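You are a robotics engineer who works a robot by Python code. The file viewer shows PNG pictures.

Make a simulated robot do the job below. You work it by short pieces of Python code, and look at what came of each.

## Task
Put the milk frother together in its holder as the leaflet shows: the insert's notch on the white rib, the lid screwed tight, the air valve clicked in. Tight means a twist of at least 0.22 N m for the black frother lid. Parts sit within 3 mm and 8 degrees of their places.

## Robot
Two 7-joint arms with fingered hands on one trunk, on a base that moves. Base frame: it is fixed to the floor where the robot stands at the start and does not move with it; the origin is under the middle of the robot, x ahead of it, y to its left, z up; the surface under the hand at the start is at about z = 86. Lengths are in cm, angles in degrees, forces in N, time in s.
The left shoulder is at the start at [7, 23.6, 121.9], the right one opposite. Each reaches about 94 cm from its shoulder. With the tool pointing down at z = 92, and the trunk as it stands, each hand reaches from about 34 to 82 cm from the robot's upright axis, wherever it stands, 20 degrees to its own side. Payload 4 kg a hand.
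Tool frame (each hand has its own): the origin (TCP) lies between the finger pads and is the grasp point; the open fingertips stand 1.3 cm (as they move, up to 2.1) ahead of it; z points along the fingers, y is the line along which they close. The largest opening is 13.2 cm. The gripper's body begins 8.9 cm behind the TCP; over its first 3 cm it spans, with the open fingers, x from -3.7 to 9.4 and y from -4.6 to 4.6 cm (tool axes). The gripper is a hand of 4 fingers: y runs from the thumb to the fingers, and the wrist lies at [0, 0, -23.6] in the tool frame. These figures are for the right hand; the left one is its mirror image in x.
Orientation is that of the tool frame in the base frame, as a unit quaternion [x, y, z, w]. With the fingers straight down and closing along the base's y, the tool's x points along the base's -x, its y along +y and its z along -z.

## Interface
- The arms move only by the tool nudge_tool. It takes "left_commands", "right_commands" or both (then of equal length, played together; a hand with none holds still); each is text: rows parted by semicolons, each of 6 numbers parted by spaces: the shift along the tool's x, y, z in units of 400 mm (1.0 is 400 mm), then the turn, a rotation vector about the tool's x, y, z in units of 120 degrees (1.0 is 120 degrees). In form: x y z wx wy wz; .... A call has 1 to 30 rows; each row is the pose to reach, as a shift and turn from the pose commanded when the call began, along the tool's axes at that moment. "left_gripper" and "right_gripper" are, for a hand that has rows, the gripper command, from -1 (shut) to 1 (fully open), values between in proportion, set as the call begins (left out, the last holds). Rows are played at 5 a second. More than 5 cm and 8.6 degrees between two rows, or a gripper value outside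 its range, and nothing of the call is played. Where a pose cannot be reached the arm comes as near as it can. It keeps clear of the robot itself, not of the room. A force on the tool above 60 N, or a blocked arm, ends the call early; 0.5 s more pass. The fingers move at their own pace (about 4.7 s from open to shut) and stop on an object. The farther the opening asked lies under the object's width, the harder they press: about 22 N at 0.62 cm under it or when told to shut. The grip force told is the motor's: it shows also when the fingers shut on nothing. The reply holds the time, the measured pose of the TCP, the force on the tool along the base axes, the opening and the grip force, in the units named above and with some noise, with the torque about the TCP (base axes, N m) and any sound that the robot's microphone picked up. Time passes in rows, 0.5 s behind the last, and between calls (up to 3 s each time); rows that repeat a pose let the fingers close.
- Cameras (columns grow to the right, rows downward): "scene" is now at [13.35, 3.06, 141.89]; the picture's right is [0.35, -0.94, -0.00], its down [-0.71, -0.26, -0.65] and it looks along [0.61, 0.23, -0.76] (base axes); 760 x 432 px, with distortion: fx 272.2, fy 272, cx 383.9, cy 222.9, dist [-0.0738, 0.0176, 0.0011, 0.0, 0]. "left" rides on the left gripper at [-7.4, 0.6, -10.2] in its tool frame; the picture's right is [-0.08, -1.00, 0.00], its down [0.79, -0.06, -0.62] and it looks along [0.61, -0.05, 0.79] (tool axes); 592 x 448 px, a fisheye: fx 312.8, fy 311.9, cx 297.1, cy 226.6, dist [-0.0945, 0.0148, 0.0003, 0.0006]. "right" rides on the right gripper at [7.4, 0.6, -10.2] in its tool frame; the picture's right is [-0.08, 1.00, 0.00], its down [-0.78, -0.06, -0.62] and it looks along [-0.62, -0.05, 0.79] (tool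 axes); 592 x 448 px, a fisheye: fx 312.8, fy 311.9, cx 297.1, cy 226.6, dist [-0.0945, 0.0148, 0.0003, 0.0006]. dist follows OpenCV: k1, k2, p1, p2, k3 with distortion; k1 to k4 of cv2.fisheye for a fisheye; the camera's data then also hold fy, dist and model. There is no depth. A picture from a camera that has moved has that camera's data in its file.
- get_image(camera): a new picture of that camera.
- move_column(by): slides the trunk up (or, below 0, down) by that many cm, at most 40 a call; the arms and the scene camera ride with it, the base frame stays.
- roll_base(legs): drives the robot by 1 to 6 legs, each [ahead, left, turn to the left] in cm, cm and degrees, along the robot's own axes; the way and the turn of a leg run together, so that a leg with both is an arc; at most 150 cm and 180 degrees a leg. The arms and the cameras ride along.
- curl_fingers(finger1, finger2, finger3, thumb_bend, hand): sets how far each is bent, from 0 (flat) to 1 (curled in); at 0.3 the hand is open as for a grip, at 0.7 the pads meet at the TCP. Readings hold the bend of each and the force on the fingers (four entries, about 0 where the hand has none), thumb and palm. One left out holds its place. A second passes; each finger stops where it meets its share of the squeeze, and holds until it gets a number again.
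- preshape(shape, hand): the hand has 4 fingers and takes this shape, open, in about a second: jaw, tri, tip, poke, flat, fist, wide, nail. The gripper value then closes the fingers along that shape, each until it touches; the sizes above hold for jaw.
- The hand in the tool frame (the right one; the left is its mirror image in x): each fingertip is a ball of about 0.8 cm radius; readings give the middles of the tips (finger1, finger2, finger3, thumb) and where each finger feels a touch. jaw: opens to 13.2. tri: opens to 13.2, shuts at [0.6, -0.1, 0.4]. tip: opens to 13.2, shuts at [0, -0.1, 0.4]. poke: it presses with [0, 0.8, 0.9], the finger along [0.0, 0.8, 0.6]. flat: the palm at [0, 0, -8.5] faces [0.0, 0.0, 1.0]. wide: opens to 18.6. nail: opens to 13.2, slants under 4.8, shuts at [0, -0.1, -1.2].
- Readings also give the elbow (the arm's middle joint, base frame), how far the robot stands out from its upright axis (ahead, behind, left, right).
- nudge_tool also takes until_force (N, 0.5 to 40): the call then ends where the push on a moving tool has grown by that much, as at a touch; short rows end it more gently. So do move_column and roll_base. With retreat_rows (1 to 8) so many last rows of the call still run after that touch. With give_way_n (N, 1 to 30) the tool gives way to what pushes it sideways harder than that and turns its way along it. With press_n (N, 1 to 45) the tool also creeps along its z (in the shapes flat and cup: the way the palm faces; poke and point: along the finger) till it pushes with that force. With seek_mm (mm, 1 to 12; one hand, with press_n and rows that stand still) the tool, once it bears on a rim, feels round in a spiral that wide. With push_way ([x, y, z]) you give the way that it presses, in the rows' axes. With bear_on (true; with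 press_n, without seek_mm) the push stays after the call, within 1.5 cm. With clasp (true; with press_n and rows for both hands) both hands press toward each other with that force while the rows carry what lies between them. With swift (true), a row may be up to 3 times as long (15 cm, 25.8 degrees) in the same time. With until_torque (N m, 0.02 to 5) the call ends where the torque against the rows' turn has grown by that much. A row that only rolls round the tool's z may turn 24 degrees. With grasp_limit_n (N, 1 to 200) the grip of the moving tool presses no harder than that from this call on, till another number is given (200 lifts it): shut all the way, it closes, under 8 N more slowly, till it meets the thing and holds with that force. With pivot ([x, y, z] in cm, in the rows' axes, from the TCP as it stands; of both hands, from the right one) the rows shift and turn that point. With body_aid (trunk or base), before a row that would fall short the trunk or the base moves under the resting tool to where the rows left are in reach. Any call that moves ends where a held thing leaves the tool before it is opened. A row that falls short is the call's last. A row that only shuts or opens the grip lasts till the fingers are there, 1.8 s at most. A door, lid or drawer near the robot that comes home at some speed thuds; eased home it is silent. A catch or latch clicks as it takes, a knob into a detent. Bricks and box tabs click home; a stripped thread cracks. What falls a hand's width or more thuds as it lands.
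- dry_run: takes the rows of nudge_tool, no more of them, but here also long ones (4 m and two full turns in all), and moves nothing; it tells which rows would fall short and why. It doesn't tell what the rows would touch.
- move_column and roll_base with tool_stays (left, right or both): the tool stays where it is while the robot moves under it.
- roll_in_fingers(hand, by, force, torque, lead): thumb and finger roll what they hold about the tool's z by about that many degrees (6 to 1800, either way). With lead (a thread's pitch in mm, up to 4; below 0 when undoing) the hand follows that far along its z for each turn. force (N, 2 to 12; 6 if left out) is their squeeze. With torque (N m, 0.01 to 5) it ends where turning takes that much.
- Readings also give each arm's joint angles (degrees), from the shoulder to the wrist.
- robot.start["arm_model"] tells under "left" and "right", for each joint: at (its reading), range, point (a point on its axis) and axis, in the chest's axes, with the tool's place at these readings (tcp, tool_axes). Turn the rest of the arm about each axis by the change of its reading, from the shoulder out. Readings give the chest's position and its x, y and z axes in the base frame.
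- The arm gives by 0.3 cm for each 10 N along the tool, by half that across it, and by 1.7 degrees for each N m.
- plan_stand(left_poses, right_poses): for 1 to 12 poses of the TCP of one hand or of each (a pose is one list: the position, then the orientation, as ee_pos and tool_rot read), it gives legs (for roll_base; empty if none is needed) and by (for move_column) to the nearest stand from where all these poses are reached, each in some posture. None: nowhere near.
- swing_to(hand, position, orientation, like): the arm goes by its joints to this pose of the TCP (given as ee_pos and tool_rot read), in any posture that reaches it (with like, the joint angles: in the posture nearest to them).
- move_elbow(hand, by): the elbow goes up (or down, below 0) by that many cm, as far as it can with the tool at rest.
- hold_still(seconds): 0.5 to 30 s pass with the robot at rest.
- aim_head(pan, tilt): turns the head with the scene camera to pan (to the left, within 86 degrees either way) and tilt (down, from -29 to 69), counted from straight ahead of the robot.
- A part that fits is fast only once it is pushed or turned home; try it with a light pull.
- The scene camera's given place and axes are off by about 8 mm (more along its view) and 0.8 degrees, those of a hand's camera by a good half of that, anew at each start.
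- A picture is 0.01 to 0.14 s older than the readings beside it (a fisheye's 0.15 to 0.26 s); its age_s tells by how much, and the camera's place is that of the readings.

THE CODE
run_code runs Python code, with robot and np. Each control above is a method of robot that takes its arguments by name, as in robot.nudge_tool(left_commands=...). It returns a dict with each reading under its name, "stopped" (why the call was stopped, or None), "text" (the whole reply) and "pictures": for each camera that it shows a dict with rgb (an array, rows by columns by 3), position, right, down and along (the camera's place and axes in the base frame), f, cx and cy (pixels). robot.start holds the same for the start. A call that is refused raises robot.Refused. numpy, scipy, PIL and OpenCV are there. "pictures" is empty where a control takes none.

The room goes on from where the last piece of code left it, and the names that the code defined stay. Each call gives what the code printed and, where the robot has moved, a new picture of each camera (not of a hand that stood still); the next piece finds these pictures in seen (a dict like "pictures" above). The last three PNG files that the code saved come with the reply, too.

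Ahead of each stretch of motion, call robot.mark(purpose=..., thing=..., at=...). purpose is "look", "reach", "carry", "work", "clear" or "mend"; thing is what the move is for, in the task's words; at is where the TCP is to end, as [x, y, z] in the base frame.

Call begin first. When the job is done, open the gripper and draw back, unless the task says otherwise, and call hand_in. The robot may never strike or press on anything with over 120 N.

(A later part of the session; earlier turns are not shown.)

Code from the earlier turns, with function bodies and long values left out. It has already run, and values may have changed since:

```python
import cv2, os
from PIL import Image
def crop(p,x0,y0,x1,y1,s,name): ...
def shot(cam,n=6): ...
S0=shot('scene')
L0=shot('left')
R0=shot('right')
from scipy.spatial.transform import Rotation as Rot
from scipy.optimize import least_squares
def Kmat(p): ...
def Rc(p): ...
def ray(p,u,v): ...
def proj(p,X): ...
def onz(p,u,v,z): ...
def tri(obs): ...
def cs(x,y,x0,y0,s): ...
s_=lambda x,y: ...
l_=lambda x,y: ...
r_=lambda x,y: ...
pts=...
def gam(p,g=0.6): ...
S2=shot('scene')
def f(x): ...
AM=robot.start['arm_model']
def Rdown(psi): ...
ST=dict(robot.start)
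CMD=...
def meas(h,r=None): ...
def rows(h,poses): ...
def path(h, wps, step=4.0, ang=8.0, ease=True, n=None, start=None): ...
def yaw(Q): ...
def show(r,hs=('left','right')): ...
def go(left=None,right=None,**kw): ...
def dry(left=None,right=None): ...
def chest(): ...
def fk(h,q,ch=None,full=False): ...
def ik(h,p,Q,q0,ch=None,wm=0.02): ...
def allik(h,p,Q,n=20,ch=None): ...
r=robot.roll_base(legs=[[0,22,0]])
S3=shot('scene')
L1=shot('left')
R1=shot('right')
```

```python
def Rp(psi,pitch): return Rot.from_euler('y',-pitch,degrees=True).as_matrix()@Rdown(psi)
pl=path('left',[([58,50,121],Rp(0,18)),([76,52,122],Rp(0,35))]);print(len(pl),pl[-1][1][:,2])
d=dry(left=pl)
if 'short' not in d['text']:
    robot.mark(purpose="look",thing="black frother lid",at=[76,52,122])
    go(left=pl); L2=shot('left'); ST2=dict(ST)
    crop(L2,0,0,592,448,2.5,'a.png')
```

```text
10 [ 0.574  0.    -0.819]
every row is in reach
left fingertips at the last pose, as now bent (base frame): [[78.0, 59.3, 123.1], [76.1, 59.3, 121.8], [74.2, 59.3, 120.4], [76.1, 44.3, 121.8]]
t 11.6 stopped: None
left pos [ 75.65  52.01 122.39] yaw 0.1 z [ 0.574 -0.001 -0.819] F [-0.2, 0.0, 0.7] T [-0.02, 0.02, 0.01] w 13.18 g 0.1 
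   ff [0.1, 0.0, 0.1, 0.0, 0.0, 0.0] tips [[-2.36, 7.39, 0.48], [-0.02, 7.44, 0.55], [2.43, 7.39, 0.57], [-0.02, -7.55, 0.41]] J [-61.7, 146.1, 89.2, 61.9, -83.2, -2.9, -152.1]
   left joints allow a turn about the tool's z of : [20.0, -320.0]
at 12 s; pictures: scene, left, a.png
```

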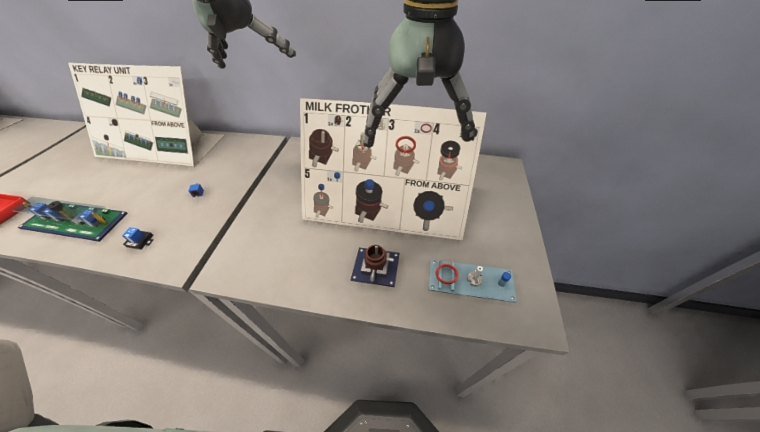

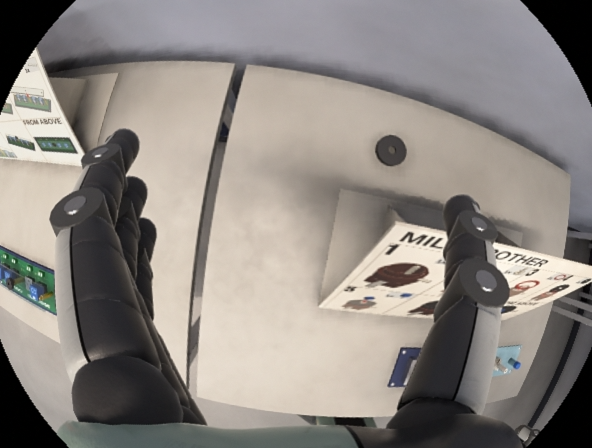

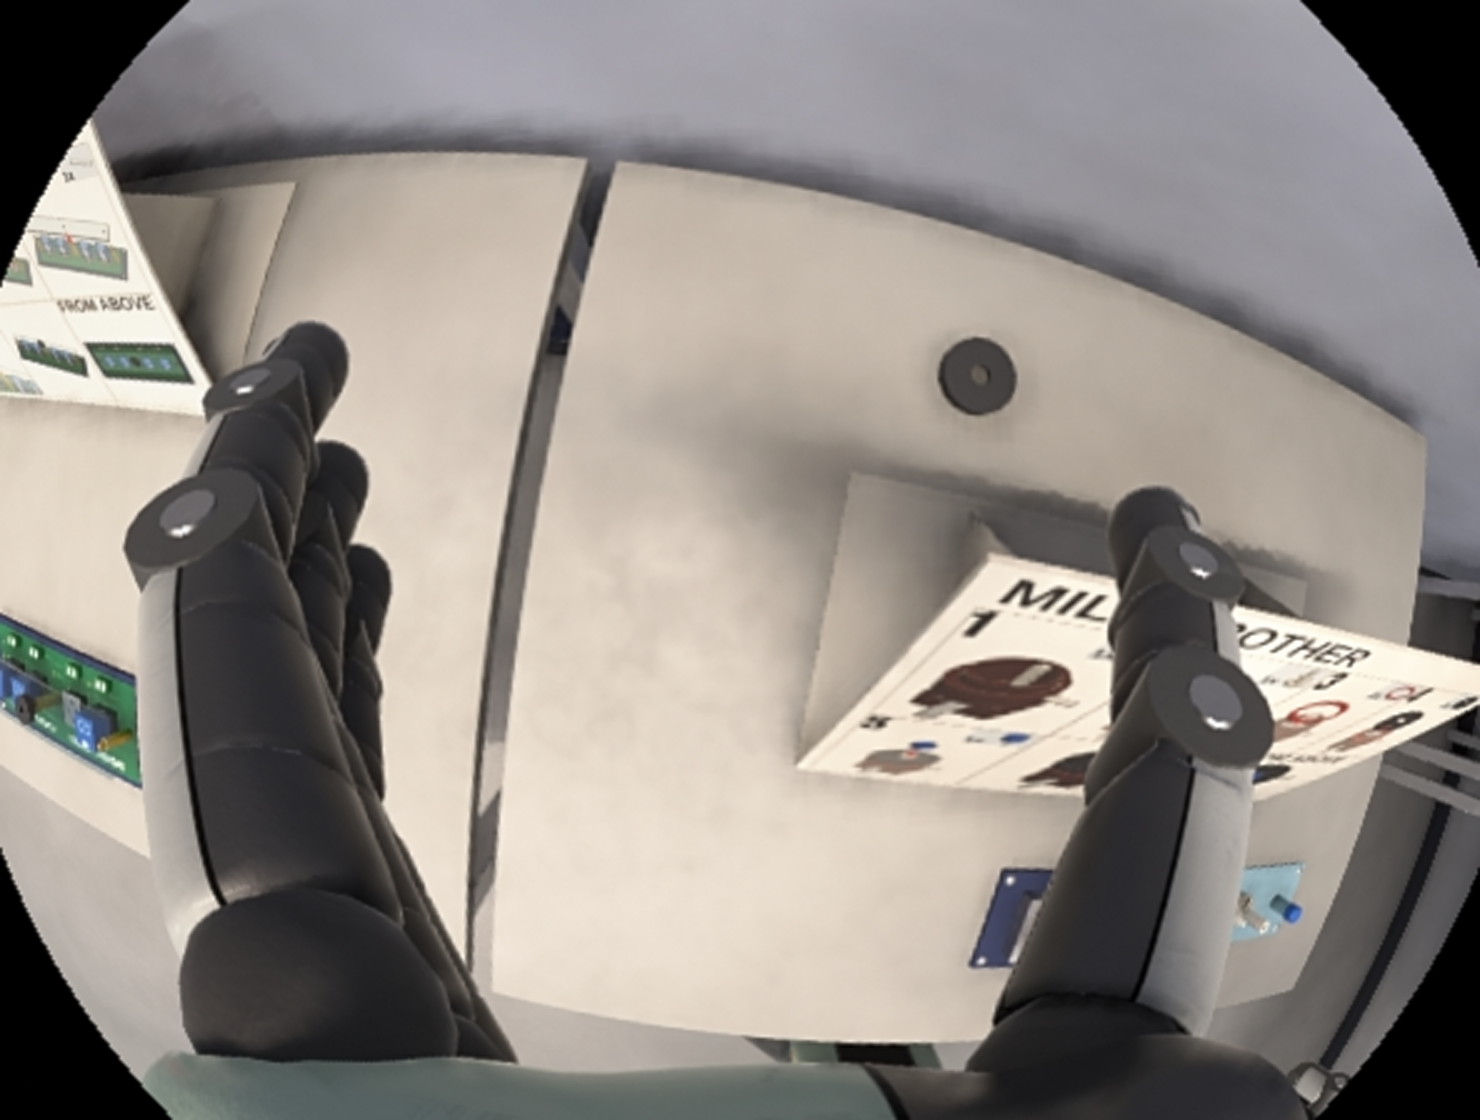

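```python
SCR={k:tri(o)[0] for k,o in pts.items() if k[:2] in('h_','t_')}
SCR['t_nr']=SCR['t_nl']+SCR['t_fr']-SCR['t_fl']
def blob(p,u,v,rad,srch=7):
    g=p['rgb'][:,:,0].astype(np.float32)
    s=max(rad*.7,.8); d=cv2.GaussianBlur(g,(0,0),s)-cv2.GaussianBlur(g,(0,0),s*1.6)
    x0,y0=int(round(u))-srch,int(round(v))-srch
    if x0<-srch+2 or y0<-srch+2 or u>g.shape[1]-3 or v>g.shape[0]-3: return None
    x0=max(x0,0);y0=max(y0,0)
    w=cv2.resize(d[y0:y0+2*srch+1,x0:x0+2*srch+1],None,fx=10,fy=10,interpolation=cv2.INTER_CUBIC)
    w=cv2.GaussianBlur(w,(0,0),5)
    j,i=np.unravel_index(w.argmax(),w.shape); return x0+(i+.5)/10-.5,y0+(j+.5)/10-.5,w.max()
VIEWS={'S0':('scene',S0),'S2':('scene',S2),'S3':('scene',S3),'L0':('left',L0),'L1':('left',L1),'L2':('left',L2),'R0':('right',R0),'R1':('right',R1)}
CAL={c:np.zeros(6) for c in('scene','left','right')}
def cal(p,c,x=None):
    x=CAL[c] if x is None else x; R=Rc(p); U,_,Vt=np.linalg.svd(R); R=U@Vt; R2=R@Rot.from_rotvec(np.radians(x[3:6])).as_matrix()
    q=dict(p); q['position']=p['position']+R@x[:3]; q['right'],q['down'],q['along']=R2.T; return q
OBS={}
def detect(names,srch=7):
    tiles=[]
    for vn in names:
        c,p=VIEWS[vn];pc=cal(p,c);row=[]
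        for k,X in SCR.items():
            u,v=proj(pc,X)[0];rad=.3*p['f']/np.linalg.norm(X-pc['position']);b=blob(p,u,v,rad,srch) if (X-pc['position'])@pc['along']>0 else None
            t=np.zeros((150,150,3),np.uint8)
            if b:
                OBS[vn,k]=b[:2]; M=np.array([[6,0,75-6*b[0]],[0,6,75-6*b[1]]]);t=cv2.warpAffine(p['rgb'],M,(150,150),flags=cv2.INTER_CUBIC)
                cv2.drawMarker(t,(75,75),(255,0,0),cv2.MARKER_CROSS,8)
            cv2.putText(t,vn+' '+k,(2,14),0,.5,(0,255,0),1);row.append(t)
        tiles.append(np.hstack(row))
    Image.fromarray(np.vstack(tiles)).save('d.png')
detect(list(VIEWS))
crop(gam(L1),260,90,440,250,6,'a.png');crop(gam(S3),300,370,460,432,6,'b.png')
```

```text
at 12 s; pictures: d.png, a.png, b.png
```

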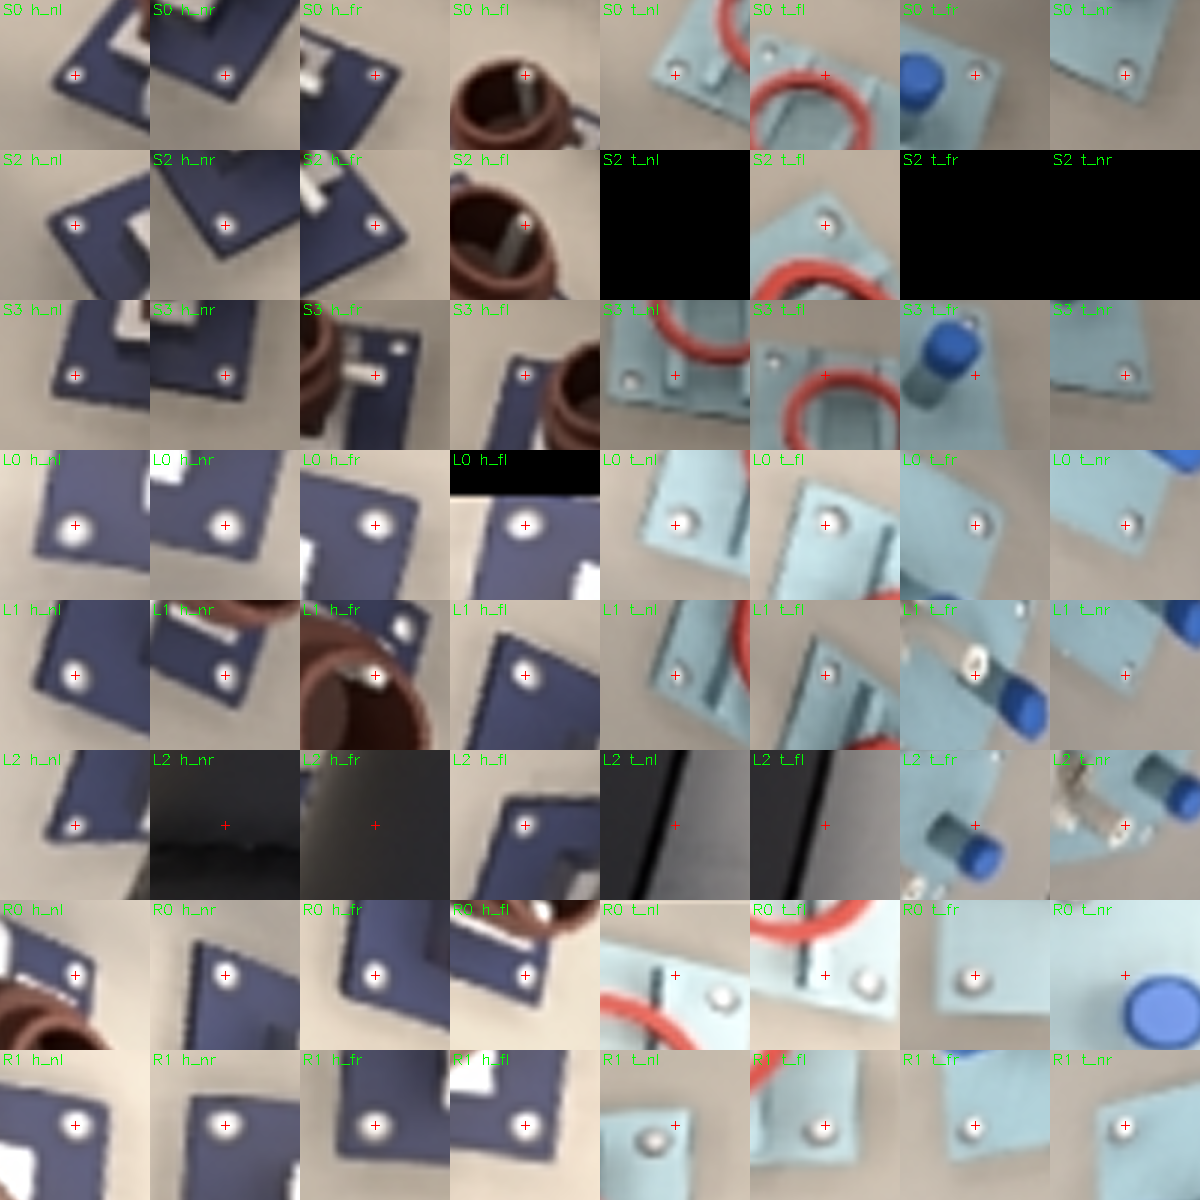

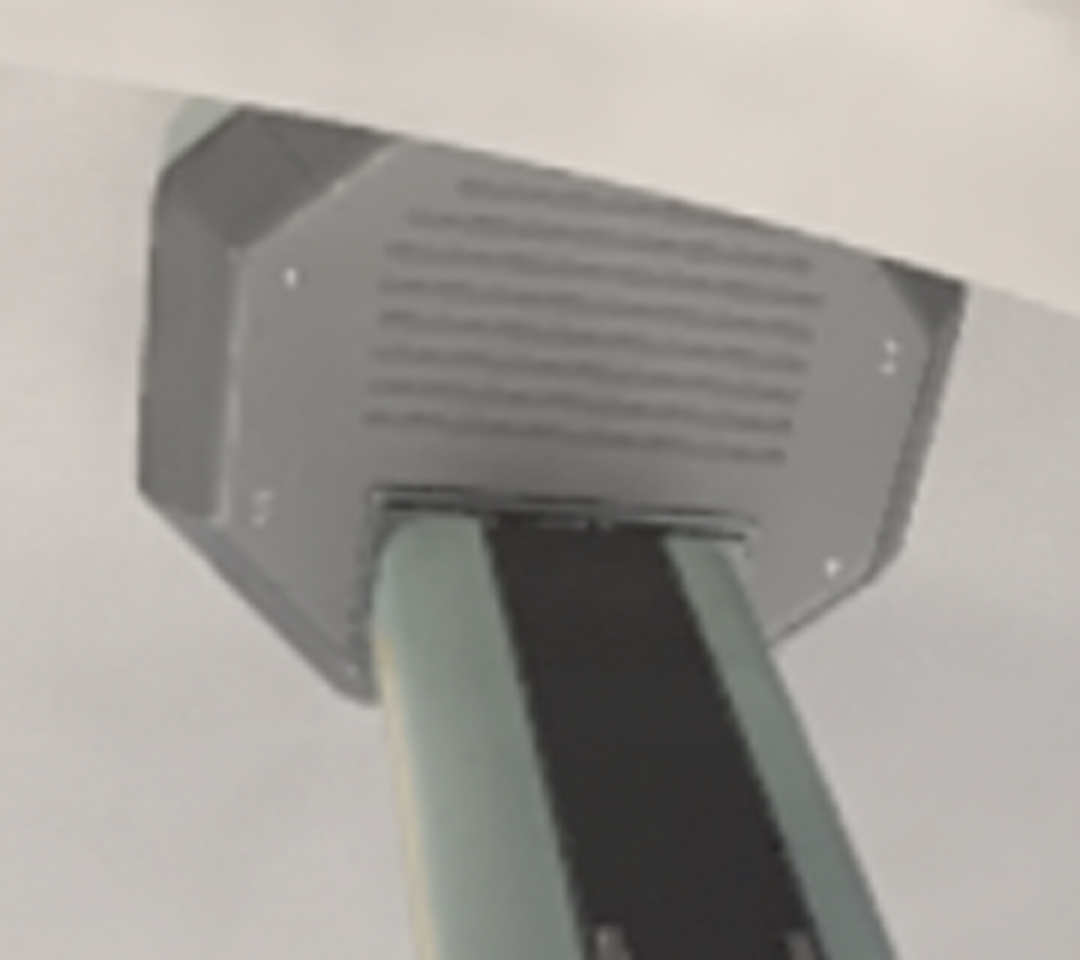

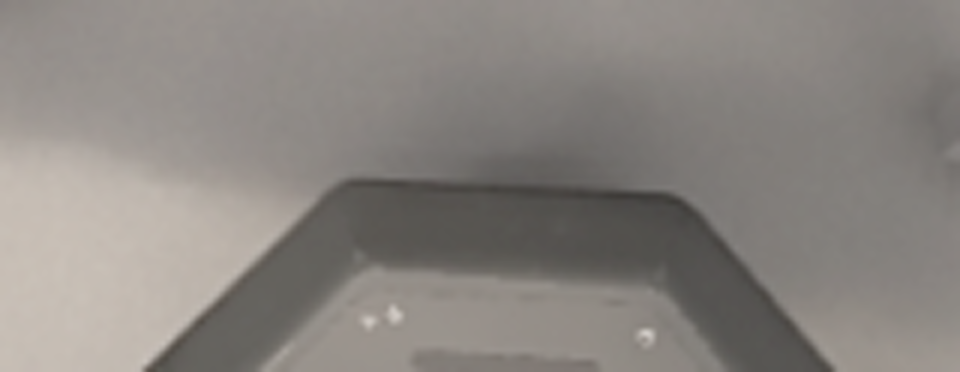

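```python
good={'S0':'h_nl h_nr h_fr t_nl t_fr t_nr','S2':'h_nl h_nr h_fr t_fl','S3':'h_nl h_nr h_fl t_nr','L0':'h_nr h_fr h_fl t_nl t_fl t_fr t_nr','L1':'h_nl h_nr h_fl t_nl t_fl','L2':'h_nl h_fl','R0':'h_nl h_nr h_fr h_fl','R1':'h_nl h_nr h_fr h_fl t_fr t_nr'}
OBS={k:v for k,v in OBS.items() if k[1] in good[k[0]].split()}
VC={}
def view(vn):
    c,p=VIEWS[vn]; return cal(cal(p,c),c,VC.get(vn,np.zeros(6)))
def ba(verbose=True,sp=.04,sa=.08):
    ks=list(SCR);vs=[v for v in VIEWS if any(o[0]==v for o in OBS)];cams=list(CAL)
    x0=np.r_[np.concatenate([CAL[c] for c in cams]),np.concatenate([SCR[k] for k in ks]),np.concatenate([VC.get(v,np.zeros(6)) for v in vs])]
    ob={v:([ks.index(k) for (w,k) in OBS if w==v],np.array([OBS[w,k] for (w,k) in OBS if w==v])) for v in vs}
    def un(x): return x[:18].reshape(3,6),x[18:18+3*len(ks)].reshape(-1,3),x[18+3*len(ks):].reshape(-1,6)
    def f(x,pr=False):
        C,X,V=un(x);out=[]
        for i,v in enumerate(vs):
            c,p=VIEWS[v];q=cal(cal(p,c,C[cams.index(c)]),c,V[i]);e=proj(q,X[ob[v][0]])-ob[v][1];out.append(e.ravel()/.3)
            if pr: print(v,'rms %.2f'%np.sqrt((e**2).mean()),'max',ks[ob[v][0][np.abs(e).max(1).argmax()]],np.abs(e).max().round(2),V[i])
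            out.append(V[i]/np.r_[[sp]*3,[sa]*3])
        out.append(C[0]/np.r_[.6,.6,1,.7,.7,.7]);out+= [C[i]/np.r_[.35,.35,.5,.5,.5,.5] for i in(1,2)]
        for g in('h_','t_'):
            z=X[[i for i,k in enumerate(ks) if k.startswith(g)],2];out.append((z-z.mean())/.01)
        return np.concatenate(out)
    s=least_squares(f,x0,loss='soft_l1',f_scale=2,max_nfev=25);C,X,V=un(s.x)
    sd=np.sqrt(np.diag(np.linalg.pinv(s.jac.T@s.jac)));Cs,Xs,_=un(sd)
    for i,c in enumerate(cams): CAL[c]=C[i];print(c,C[i],'+-',Cs[i])
    for i,k in enumerate(ks): SCR[k]=X[i]; (verbose and print(k,X[i],Xs[i]))
    for i,v in enumerate(vs): VC[v]=V[i]
    f(s.x,verbose)
def blob(p,u,v,rad,srch=3,tray=False):
    im=p['rgb'].astype(np.float32)
    g=(im[:,:,0]+5)/(im[:,:,2]+5)*300+0.5*im[:,:,0] if tray else im[:,:,0]
    s=max(rad*.7,.8); d=cv2.GaussianBlur(g,(0,0),s)-cv2.GaussianBlur(g,(0,0),s*1.5)
    if u<2 or v<2 or u>g.shape[1]-3 or v>g.shape[0]-3: return None
    x0,y0=max(int(round(u))-srch,1),max(int(round(v))-srch,1)
    w=d[y0:min(y0+2*srch+1,g.shape[0]-1),x0:min(x0+2*srch+1,g.shape[1]-1)];j,i=np.unravel_index(w.argmax(),w.shape);i+=x0;j+=y0
    pk=lambda a,b,c:np.clip(.5*(a-c)/(a-2*b+c-1e-9),-1,1)
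    return i+pk(*d[j,i-1:i+2]),j+pk(*d[j-1:j+2,i]),w.max()
def detect(names,srch=2,sc=6):
    tiles=[]
    for vn in names:
        c,p=VIEWS[vn];pc=view(vn);row=[]
        for k,X in SCR.items():
            if k[:2] not in('h_','t_'): continue
            u,v=proj(pc,X)[0];rad=.3*p['f']/np.linalg.norm(X-pc['position']);b=blob(p,u,v,rad,srch,k[0]=='t') if (X-pc['position'])@pc['along']>0 else None
            t=np.zeros((150,150,3),np.uint8)
            if b:
                OBS[vn,k]=b[:2]; M=np.array([[sc,0,75-sc*b[0]],[0,sc,75-sc*b[1]]]);t=cv2.warpAffine(p['rgb'],M,(150,150),flags=cv2.INTER_CUBIC)
                cv2.drawMarker(t,(75,75),(255,0,0),cv2.MARKER_CROSS,8)
            cv2.putText(t,vn+' '+k,(2,14),0,.5,(0,255,0),1);row.append(t)
        tiles.append(np.hstack(row))
    Image.fromarray(np.vstack(tiles)).save('d.png')
def drop(vn,ks):
    for k in ks.split(): OBS.pop((vn,k),None)
ba();detect(list(VIEWS))
```

```text
scene [0.611 0.284 0.445 0.044 0.403 0.485] +- [0.336 0.401 0.249 0.342 0.275 0.179]
left [-0.036  0.322  0.482 -0.335  0.08   0.316] +- [0.208 0.253 0.194 0.224 0.199 0.143]
right [-0.23   0.045  0.701 -0.202 -0.274 -0.254] +- [0.21  0.253 0.281 0.347 0.182 0.158]
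h_nl [43.597 29.982 86.597] [0.164 0.168 0.316]
h_nr [42.595 21.672 86.595] [0.161 0.164 0.316]
h_fr [49.909 20.792 86.596] [0.172 0.169 0.316]
h_fl [50.899 29.102 86.597] [0.172 0.171 0.316]
t_nl [41.924 12.605 86.262] [0.165 0.172 0.325]
t_fl [48.284 11.819 86.263] [0.173 0.173 0.325]
t_fr [46.267 -5.473 86.263] [0.178 0.207 0.325]
t_nr [39.895 -4.706 86.263] [0.169 0.201 0.325]
S0 rms 0.11 max t_nl 0.29 [ 0.002  0.004 -0.004 -0.027  0.012  0.001]
S2 rms 0.11 max t_fl 0.17 [ 0.004 -0.004  0.005  0.029  0.008 -0.011]
S3 rms 0.05 max h_fl 0.09 [-0.003  0.001  0.    -0.001 -0.015  0.016]
L0 rms 0.06 max t_fr 0.13 [ 0.002  0.005  0.01  -0.03  -0.002 -0.012]
L1 rms 0.12 max t_nl 0.25 [-0.002  0.002 -0.009  0.004  0.008  0.024]
L2 rms 0.04 max h_fl 0.07 [-0.    -0.004  0.002  0.017 -0.004 -0.004]
R0 rms 0.07 max h_nr 0.11 [ 0.009  0.017  0.01  -0.055 -0.002  0.047]
R1 rms 0.06 max h_nr 0.11 [-0.011 -0.016 -0.006  0.049 -0.004 -0.054]
at 12 s; pictures: d.png
```

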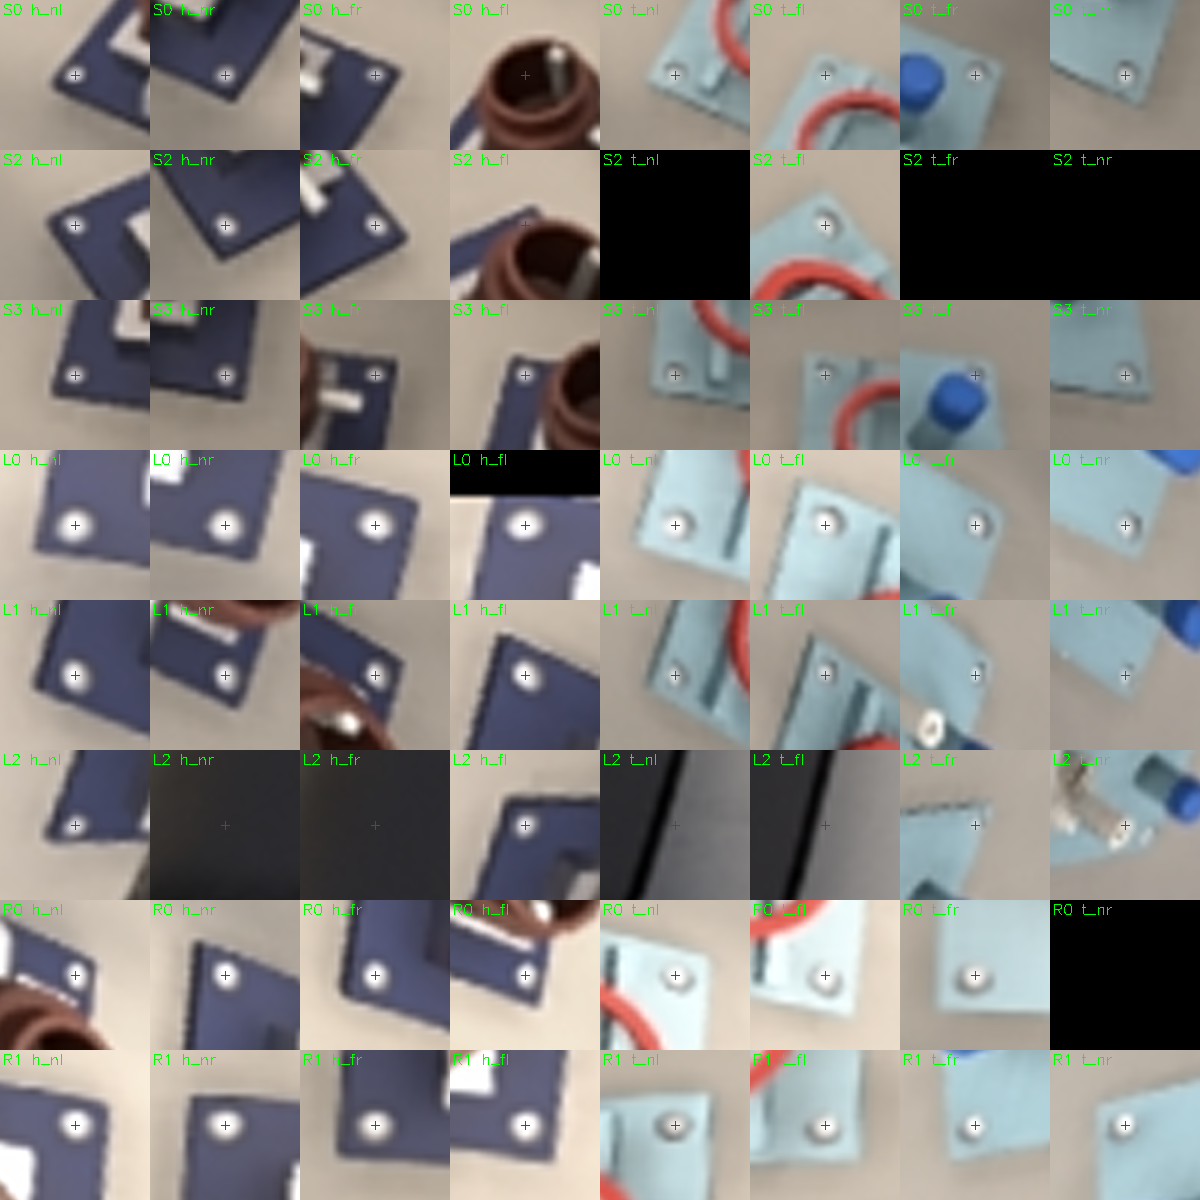

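```python
drop('S0','h_fl');drop('S2','h_fl');drop('S3','t_fr');drop('L1','h_fr');drop('L2','h_nr h_fr t_nl t_fl t_nr t_fr')
ba()
V=view
z0=85.9
l2=lambda x,y:(V('L2'),*cs(x,y,0,0,2.5))
print('lid',onz(*l2(980,374),z0+1.5),[onz(*l2(x,y),z0+1.5) for x,y in((978,337),(978,415),(1017,376))])
print('leaf TL',tri([l2(990,555),(V('S3'),301,98.5)]))
print('leaf TR',tri([(V('S3'),486,113),(V('R1'),166,332),(V('R0'),380,330)]))
for nm,(x,y) in dict(bl=(797,768),base_l=(853,473),wedge_l=(975,514),base_r=(1305,580),tab_fl=(618,161),tab_fr=(1426,436),tab_nl=(493,991),tab_nr=(1290,991)).items(): print(nm,onz(*l2(x,y),z0))
for z in(15,20,25,30,35): print(z,'col',onz(V('L1'),*cs(580,522,260,90,6),z),'basefront',onz(V('S3'),*cs(510,187,300,370,6),z),'L side',onz(V('L1'),*cs(235,250,260,90,6),z),onz(V('L1'),*cs(218,520,260,90,6),z),onz(V('L1'),*cs(930,338,260,90,6),z))
qd=lambda Q:list(Rot.from_matrix(Q).as_quat())
for h in('left','right'):
    print(robot.plan_stand(**{h+'_poses':[[86,37.5,87.3]+qd(Rdown(90))]})['text'])
crop(gam(L2,.6),365,125,415,175,16,'a.png')
```

```text
scene [ 0.631  0.218  0.468 -0.043  0.358  0.462] +- [0.318 0.374 0.232 0.312 0.265 0.165]
left [-0.182  0.245  0.562 -0.36   0.224  0.423] +- [0.195 0.238 0.189 0.208 0.149 0.121]
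right [-0.171  0.064  0.733 -0.147 -0.329 -0.268] +- [0.187 0.246 0.268 0.333 0.147 0.137]
h_nl [43.587 30.015 86.541] [0.153 0.165 0.299]
h_nr [42.587 21.697 86.54 ] [0.151 0.16  0.299]
h_fr [49.907 20.808 86.54 ] [0.16  0.164 0.299]
h_fl [50.905 29.135 86.54 ] [0.16  0.166 0.299]
t_nl [42.004 12.558 86.305] [0.154 0.16  0.298]
t_fl [48.289 11.806 86.308] [0.159 0.163 0.299]
t_fr [46.251 -5.448 86.306] [0.165 0.178 0.299]
t_nr [39.938 -4.684 86.306] [0.162 0.178 0.299]
S0 rms 0.11 max t_nl 0.24 [ 0.005  0.004 -0.005 -0.024  0.024  0.003]
S2 rms 0.09 max t_fl 0.16 [ 0.001 -0.003  0.004  0.021 -0.003 -0.003]
S3 rms 0.05 max h_fr 0.08 [-0.003  0.     0.001  0.003 -0.016  0.007]
L0 rms 0.06 max t_nl 0.12 [-0.002  0.007  0.007 -0.03  -0.021  0.017]
L1 rms 0.09 max t_fr 0.16 [-0.005  0.001 -0.005  0.001  0.014  0.007]
L2 rms 0.03 max h_fl 0.05 [ 0.004 -0.005  0.001  0.021  0.013 -0.014]
R0 rms 0.10 max t_fl 0.22 [ 0.012  0.017  0.016 -0.068  0.007  0.04 ]
R1 rms 0.08 max t_nl 0.21 [-0.014 -0.016 -0.012  0.063 -0.015 -0.048]
lid [86.244 35.51  87.4  ] [array([88.766, 35.657, 87.4  ]), array([83.49 , 35.609, 87.4  ]), array([86.474, 32.825, 87.4  ])]
leaf TL (array([ 75.057,  44.077, 112.395]), [array([-1. ,  0.4]), array([ 0.3, -0.2])])
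leaf TR (array([ 70.197,   2.542, 112.466]), [array([-0.3, -0.5]), array([-0.4, -0.6]), array([-0.4, -0.3])])
bl [59.821 45.705 85.9  ]
base_l [79.146 43.41  85.9  ]
wedge_l [77.134 35.018 85.9  ]
base_r [74.356  1.889 85.9  ]
tab_fl [100.271  60.196  85.9  ]
tab_fr [ 90.635 -21.107  85.9  ]
tab_nl [38.822 67.448 85.9  ]
tab_nr [ 28.891 -13.524  85.9  ]
15 col [-12.159  18.646  15.   ] basefront [27.192 22.369 15.   ] L side [ 5.809 43.908 15.   ] [-14.127  43.497  15.   ] [ 5.234 -3.726 15.   ]
20 col [-9.457 20.003 20.   ] basefront [26.668 22.358 20.   ] L side [ 7.703 44.128 20.   ] [-11.336  43.736  20.   ] [ 7.155 -1.363 20.   ]
25 col [-6.754 21.36  25.   ] basefront [26.143 22.347 25.   ] L side [ 9.597 44.348 25.   ] [-8.545 43.975 25.   ] [ 9.075  1.001 25.   ]
30 col [-4.051 22.717 30.   ] basefront [25.619 22.336 30.   ] L side [11.491 44.569 30.   ] [-5.754 44.214 30.   ] [10.995  3.364 30.   ]
35 col [-1.348 24.074 35.   ] basefront [25.095 22.325 35.   ] L side [13.386 44.789 35.   ] [-2.962 44.452 35.   ] [12.915  5.728 35.   ]
legs: [[30.0, 0.0, 0.0]]
by: 0.0
legs: [[22.5, 15.0, 0.0], [0.0, 0.0, 15.0]]
by: 0.0
at 12 s; pictures: scene, a.png
```

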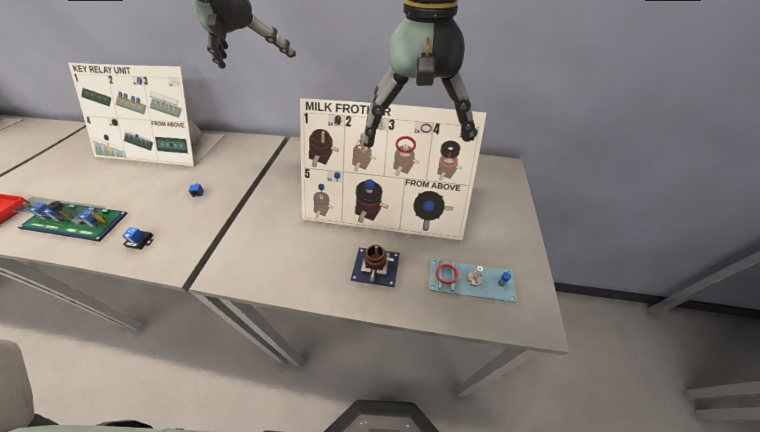

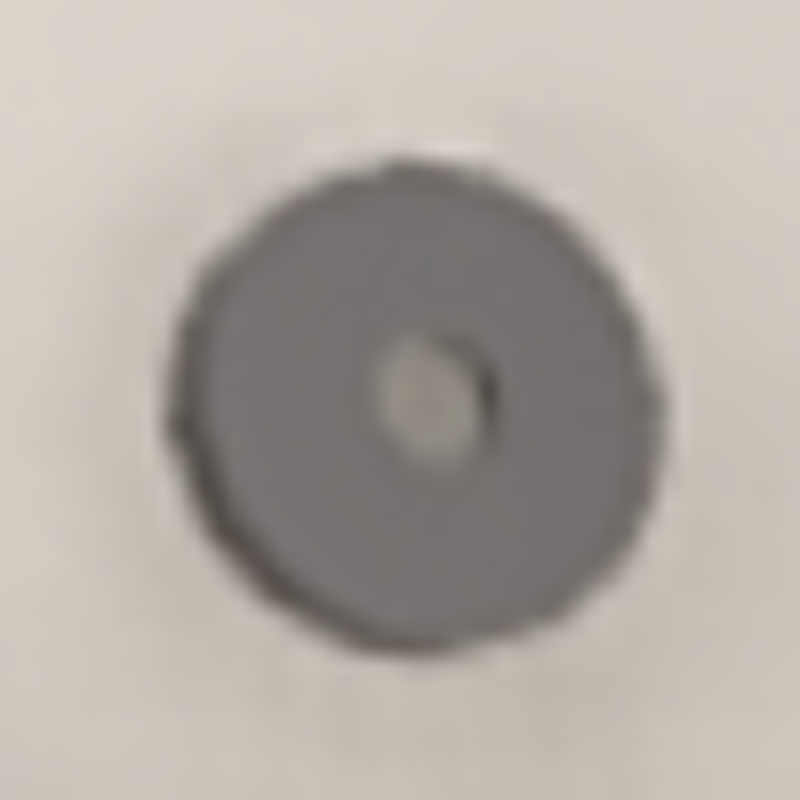

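```python
for u,v in((460,398),(300,366),(283,365)): print('leg',onz(V('S3'),u,v,0))
for u,v in((400,335),(370,345),(440,332)):
    p=V('L1');d=ray(p,u,v);print('chest bottom',[ (p['position']+d*(x-p['position'][0])/d[0]).round(1) for x in(-4,5,12)])
LBL=np.array([59.8,45.7,85.9]);LTL=np.array([75.06,44.08,112.4]);LTR=np.array([70.2,2.54,112.47])
def dleaf(P):
    P=np.atleast_2d(P);a=LBL-LTL;b=LTR-LTL
    s=np.clip((P-LTL)@a/(a@a),0,1);t=np.clip((P-LTL)@b/(b@b),0,1)
    return np.linalg.norm(P-(LTL+s[:,None]*a+t[:,None]*b),axis=1)
def clear(h,q,ch=None):
    P,Q,J=fk(h,q,ch,True);t=np.linspace(0,1,15)[:,None];sg=lambda a,b:dleaf(a+t*(b-a)).min()
    sx=1 if h=='right' else -1
    return np.array([sg(J[3],J[4])-4.2,sg(J[4],J[5])-4.5,sg(J[5],P-9*Q[:,2])-4.7,dleaf(P+Q@[8*sx,.6,-11])[0]-2.5])
LID=np.array([86.2,35.5,87.0])
def best(h,ch,p,Q,q0):
    rg=np.array(AM[h]['range'])
    def f(q):
        P,R=fk(h,q,ch); return np.r_[P-p,Rot.from_matrix(Q.T@R).as_rotvec()*20,.02*(15-clear(h,q,ch)[:2].min())]
    s=least_squares(f,np.clip(q0,rg[:,0]+2.1,rg[:,1]-2.1),bounds=(rg[:,0]+2,rg[:,1]-2),max_nfev=60)
    return s.x,np.linalg.norm(s.fun[:6])
for bx,by in((28,20),(28,30)):
  for dz in(0,10,20):
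    ch=(np.array([bx+.36,by,121.9+dz]),np.eye(3));print(bx,by,dz)
    for h,q0,psi in(('left',[-50,135,45,80,-60,20,0],90),('left',[110,40,-120,70,-60,20,0],90),('right',[120,0,-115,70,-60,20,100],-90+180)):
        q,e,m=ik(h,LID,Rdown(psi),np.array(q0,float),ch);print('  ',h,q.round(),round(e,1),round(m),clear(h,q,ch).round(1),end=' || ')
        q,e=best(h,ch,LID,Rdown(psi),q);print(q.round(),round(e,1),clear(h,q,ch).round(1))
```

```text
leg [ 31.041 -11.433   0.   ]
leg [41.05  63.426  0.   ]
leg [40.952 71.754  0.   ]
chest bottom [array([-4. , 23.3, 94.9]), array([  5. ,  27.7, 100.3]), array([ 12. ,  31.1, 104.5])]
chest bottom [array([-4. , 30.2, 96.9]), array([  5. ,  33.4, 102. ]), array([ 12. ,  35.9, 105.9])]
chest bottom [array([-4. , 13.3, 95.1]), array([  5. ,  19.4, 100.5]), array([ 12. ,  24.2, 104.7])]
28 20 0
   left [-66. 147.  48. 102. -48.  12. -22.] 4.7 0 [ 4.1  2.1  2.5 11.5] || [-64. 145.  46. 104. -45.  11. -22.] 5.7 [ 3.7  1.2  1.5 11.1]
   left [ 104.   23. -121.   86.  -66.   15.  -27.] 0.0 18 [ 5.9  6.9  7.5 13.8] || [ 111.   19. -134.   88.  -54.   21.  -21.] 0.0 [ 6.1  6.3  7.5 13.8]
   right [  96.  -23. -118.   42.  -70.   25.  -21.] 1.2 0 [ 3.9  4.9  6.6 15.1] || [  93.  -21. -110.   42.  -74.   17.  -25.] 1.5 [ 4.   5.4  6.4 15. ]
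28 20 10
   left [-66. 147.  33. 106. -28.   5. -22.] 9.0 0 [ 6.   0.1 -0.4  9.2] || [-64. 145.  31. 108. -27.   4. -23.] 10.2 [ 6.7 -0.  -1.1  8.8]
   left [  89.   22. -116.   77.  -64.    5.  -33.] 0.0 20 [ 7.   7.4  7.5 13.8] || [  94.   20. -124.   79.  -58.    9.  -29.] 0.0 [ 7.2  7.2  7.5 13.9]
   right [  82.  -23. -116.   35.  -66.   14.  -26.] 1.9 0 [ 5.2  5.3  6.  14.8] || [  78.  -21. -102.   34.  -71.    0.  -34.] 2.2 [ 5.3  5.6  5.7 14.6]
28 20 20
   left [-66. 147.  22. 108. -16.   1. -24.] 15.7 0 [12.9  5.  -1.5  7.1] || [-64. 145.  21. 110. -16.   0. -25.] 16.9 [13.9  6.  -1.7  7.2]
   left [  73.   19. -108.   62.  -63.   -3.  -45.] 0.0 21 [ 7.5  7.6  7.5 13.8] || [  75.   18. -111.   62.  -61.   -2.  -43.] 0.0 [ 7.6  7.6  7.5 13.9]
   right [  71.  -23. -120.   29.  -56.    9.  -30.] 3.5 0 [ 5.4  4.2  4.6 14. ] || [  45.  -21.  -35.   30.  -36.  -70. -106.] 2.3 [-0.4  4.1  5.4 14.4]
28 30 0
   left [-66. 147.  51. 108. -41.   8. -16.] 9.4 0 [ 4.9  0.8  0.6 11.4] || [-64. 145.  49. 110. -38.   7. -16.] 10.5 [ 5.8  1.1  0.8 11.3]
   left [ 103.    9. -120.   79.  -65.   18.  -19.] 0.0 19 [ 5.8  6.6  7.5 13.8] || [ 104.    9. -122.   80.  -63.   19.  -18.] 0.0 [ 5.8  6.5  7.5 13.8]
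   right [ 101.   -8. -120.   63.  -66.   24.  -17.] 0.0 15 [ 5.5  5.9  7.5 15.5] || [  99.   -8. -117.   62.  -69.   21.  -19.] 0.0 [ 5.6  6.2  7.5 15.5]
28 30 10
   left [-66. 147.  38. 111. -26.   2. -18.] 13.8 0 [10.1  3.4  1.  10.4] || [-64. 145.  36. 113. -24.   2. -18.] 15.1 [11.4  4.4  1.3 10.5]
   left [  89.    8. -116.   70.  -65.    8.  -26.] 0.0 19 [ 6.9  7.3  7.5 13.8] || [  91.    7. -120.   71.  -62.   10.  -24.] 0.0 [ 7.   7.2  7.5 13.8]
   right [  86.  -10. -116.   50.  -67.   13.  -26.] 0.0 13 [ 6.7  6.9  7.5 15.5] || [  85.  -10. -115.   50.  -68.   12.  -27.] 0.0 [ 6.7  7.   7.5 15.5]
28 30 20
   left [-66. 147.  28. 112. -16.  -1. -20.] 20.1 0 [17.3  9.6  1.1 10.6] || [-64. 145.  27. 114. -16.  -2. -21.] 21.4 [18.6 10.8  1.3 11.1]
   left [  73.    4. -108.   52.  -64.   -2.  -40.] 0.0 20 [ 7.3  7.6  7.5 13.8] || [  75.    4. -114.   53.  -61.    2.  -37.] 0.0 [ 7.5  7.5  7.5 13.8]
   right [  72.  -20. -127.   27.  -60.   18.  -33.] 0.0 3 [ 6.1  6.6  7.5 15.4] || [  71.  -20. -124.   23.  -62.   16.  -37.] 0.0 [ 6.2  6.8  7.5 15.5]
at 12 s; pictures: none, as the robot has not moved
```

```python
for bx,dz in((24,12),(26,15)):
    ch=(np.array([bx+.36,22.3,121.9+dz]),np.eye(3));q=np.array([110,30,-120,70,-60,20,0.]);print(bx,dz)
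    for z in(124,120,110,100,92,87):
        q,e,m=ik('left',np.array([86.2,35.5,z]),Rdown(85),q,ch);print('  ',z,q.round(),round(e,1),round(m),clear('left',q,ch).round(1))
```

```text
24 12
   124 [ 133.    7. -136.   70.  -69.   53.  -40.] 0.0 11 [36.4 32.7 19.2 22.7]
   120 [ 128.   10. -133.   73.  -69.   46.  -38.] 0.0 14 [33.3 29.  15.8 19.2]
   110 [ 117.   14. -127.   76.  -67.   32.  -35.] 0.0 17 [25.  19.9  9.  11.7]
   100 [ 104.   15. -122.   73.  -66.   21.  -36.] 0.0 18 [16.8 12.   7.4  8.8]
   92 [  92.   15. -118.   67.  -65.   13.  -41.] 0.0 19 [10.4  8.   7.4 11.9]
   87 [  85.   13. -115.   60.  -65.    8.  -45.] 0.0 19 [ 6.3  7.3  7.5 14.5]
26 15
   124 [ 131.   12. -131.   79.  -68.   45.  -34.] 0.0 16 [37.2 32.7 19.2 22.7]
   120 [ 127.   14. -129.   81.  -68.   39.  -33.] 0.0 16 [33.9 29.  15.8 19.2]
   110 [ 114.   17. -124.   82.  -66.   26.  -31.] 0.0 18 [25.5 19.9  9.  11.7]
   100 [ 100.   18. -120.   78.  -65.   15.  -34.] 0.0 19 [17.3 12.   7.4  8.8]
   92 [  89.   17. -116.   70.  -65.    8.  -40.] 0.0 19 [10.9  8.   7.4 11.9]
   87 [  81.   15. -112.   63.  -64.    3.  -45.] 0.0 20 [ 6.9  7.5  7.5 14.5]
at 12 s; pictures: none, as the robot has not moved
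```

```python
robot.mark(purpose="reach",thing="black frother lid",at=[86.2,35.5,88.5])
r=robot.move_column(by=12);ST.update(r)
try:
    r=robot.swing_to(hand='left',position=[60.2,36,122],orientation=qd(Rdown(85)),like=[131,14,-131,79,-68,45,-34]);ST.update(r)
except robot.Refused as e: print('refused',e)
show(r);print(r['chest position'])
for h in CMD: CMD[h]=meas(h)
```

```text
t 22.8 stopped: None
left pos [ 60.24  35.79 121.81] yaw 85.1 z [ 0.  0. -1.] F [0.4, -0.3, -0.1] T [0.0, 0.01, 0.02] w 13.18 g 0.0 
   ff [0.1, 0.0, 0.0, 0.0, 0.1, 0.0] tips [[-2.36, 7.39, 0.48], [-0.02, 7.44, 0.55], [2.43, 7.39, 0.57], [-0.02, -7.55, 0.41]] J [131.9, 13.4, -129.1, 79.1, -71.8, 44.6, -36.4]
right pos [ 51.26  18.21 130.67] yaw 0.0 z [-0.002 -0.002 -1.   ] F [0.2, 0.2, 1.1] T [-0.01, 0.01, 0.01] w 13.2 g 0.1 
   ff [0.1, 0.1, 0.1, 0.0, 0.0, 0.2] tips [[2.28, 7.38, 0.5], [-0.01, 7.39, 0.45], [-2.35, 7.47, 0.49], [-0.03, -7.47, 0.44]] J [138.9, 8.6, -112.7, 84.0, -83.8, 49.1, 68.1]
[0.49, 22.1, 133.91]
at 23 s; pictures: scene, right, left
```

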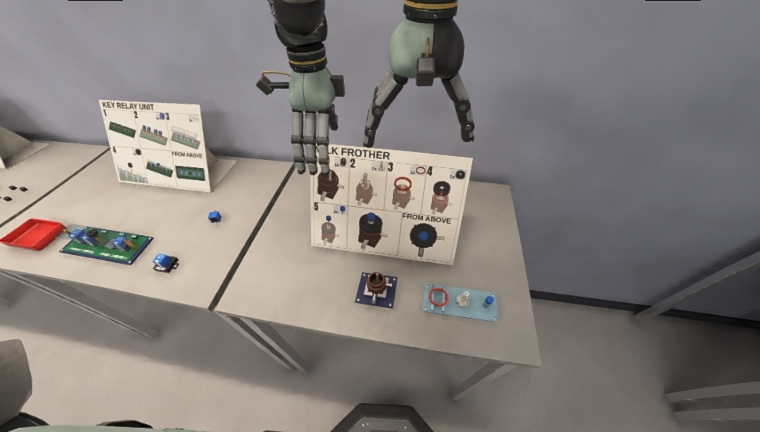

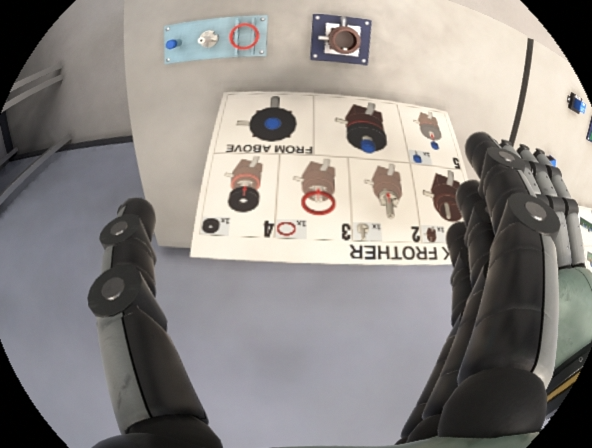

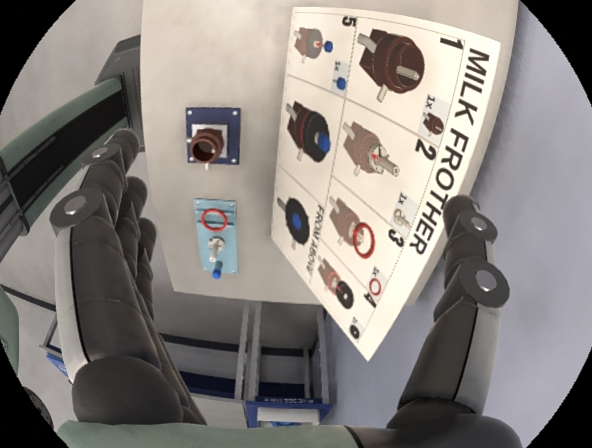

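```python
STS={}
def snap(name,n=6):
    c={'S':'scene','L':'left','R':'right'}[name[0]];VIEWS[name]=(c,shot(c,n));STS[name]=dict(ST);return VIEWS[name][1]
for nme in('S4','L3','R2'): snap(nme)
r=robot.roll_base(legs=[[25,0,0]]);ST.update(r);show(r);print(r['chest position'])
for h in CMD: CMD[h]=meas(h)
for nme in('S5','L4','R3'): snap(nme)
if not r['stopped']:
    pl=path('left',[([86,35.6,103],Rdown(85))],step=3)
    d=dry(left=pl)
    if 'short' not in d['text']:
        go(left=pl,left_gripper=0.15); print(clear('left',ST['left_joint angles']),ST['chest position']); snap('L5')
```

```text
t 25.2 stopped: None
left pos [ 85.03  36.15 122.2 ] yaw 85.1 z [ 0.003 -0.    -1.   ] F [-0.2, -0.8, -0.1] T [0.01, -0.02, 0.02] w 13.18 g 0.1 
   ff [0.0, 0.0, 0.0, 0.0, 0.0, 0.0] tips [[-2.36, 7.39, 0.48], [-0.02, 7.44, 0.55], [2.43, 7.39, 0.57], [-0.02, -7.55, 0.41]] J [132.0, 13.5, -129.1, 79.1, -71.8, 44.6, -36.5]
right pos [ 76.02  18.36 130.93] yaw 0.1 z [ 0.    -0.002 -1.   ] F [0.6, 0.1, 0.6] T [0.01, -0.03, 0.0] w 13.2 g 0.0 
   ff [0.0, 0.1, 0.0, 0.1, 0.0, 0.0] tips [[2.28, 7.38, 0.5], [-0.01, 7.39, 0.45], [-2.35, 7.47, 0.49], [-0.03, -7.47, 0.44]] J [139.0, 8.7, -112.6, 84.2, -83.8, 49.1, 68.2]
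[25.35, 22.1, 133.88]
every row is in reach
left fingertips at the last pose, as now bent (base frame): [[79.0, 38.5, 102.4], [78.8, 36.2, 102.4], [78.6, 33.9, 102.4], [93.8, 34.9, 102.4]]
t 27.2 stopped: None
left pos [ 86.36  35.6  102.74] yaw 85.2 z [-0.002 -0.004 -1.   ] F [1.1, -0.1, 0.0] T [0.02, -0.02, -0.01] w 7.22 g 0.2 
   ff [0.0, 0.0, 0.0, 0.0, 0.0, 0.0] tips [[-2.31, 4.43, 0.52], [-0.02, 4.45, 0.43], [2.3, 4.36, 0.53], [-0.02, -4.57, 0.44]] J [111.1, 15.7, -127.4, 80.4, -61.9, 24.9, -30.8]
   left joints allow a turn about the tool's z of : [150.0, -210.0]
[18.902 13.94   7.163  8.637] [25.53, 22.17, 133.76]
at 27 s; pictures: scene, right, left
```

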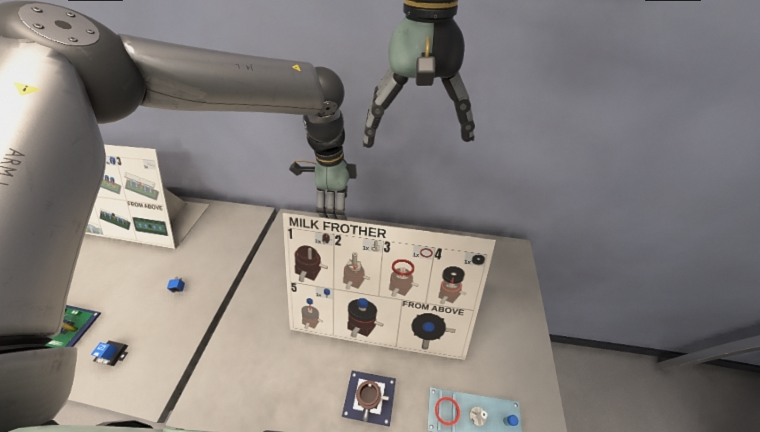

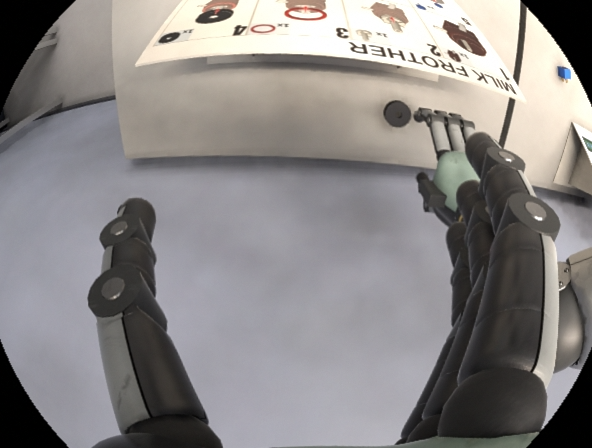

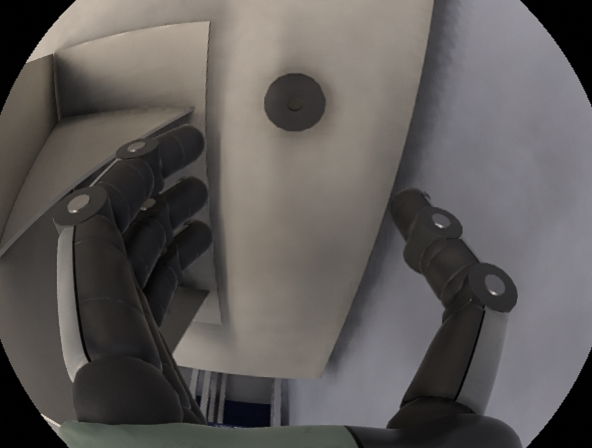

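```python
detect(['S4','L3','R2','S5','L4'],srch=3)
crop(gam(VIEWS['L5'][1],.6),245,55,345,155,9,'a.png');crop(VIEWS['L4'][1],0,0,592,448,2,'b.png')
```

```text
at 27 s; pictures: d.png, a.png, b.png
```

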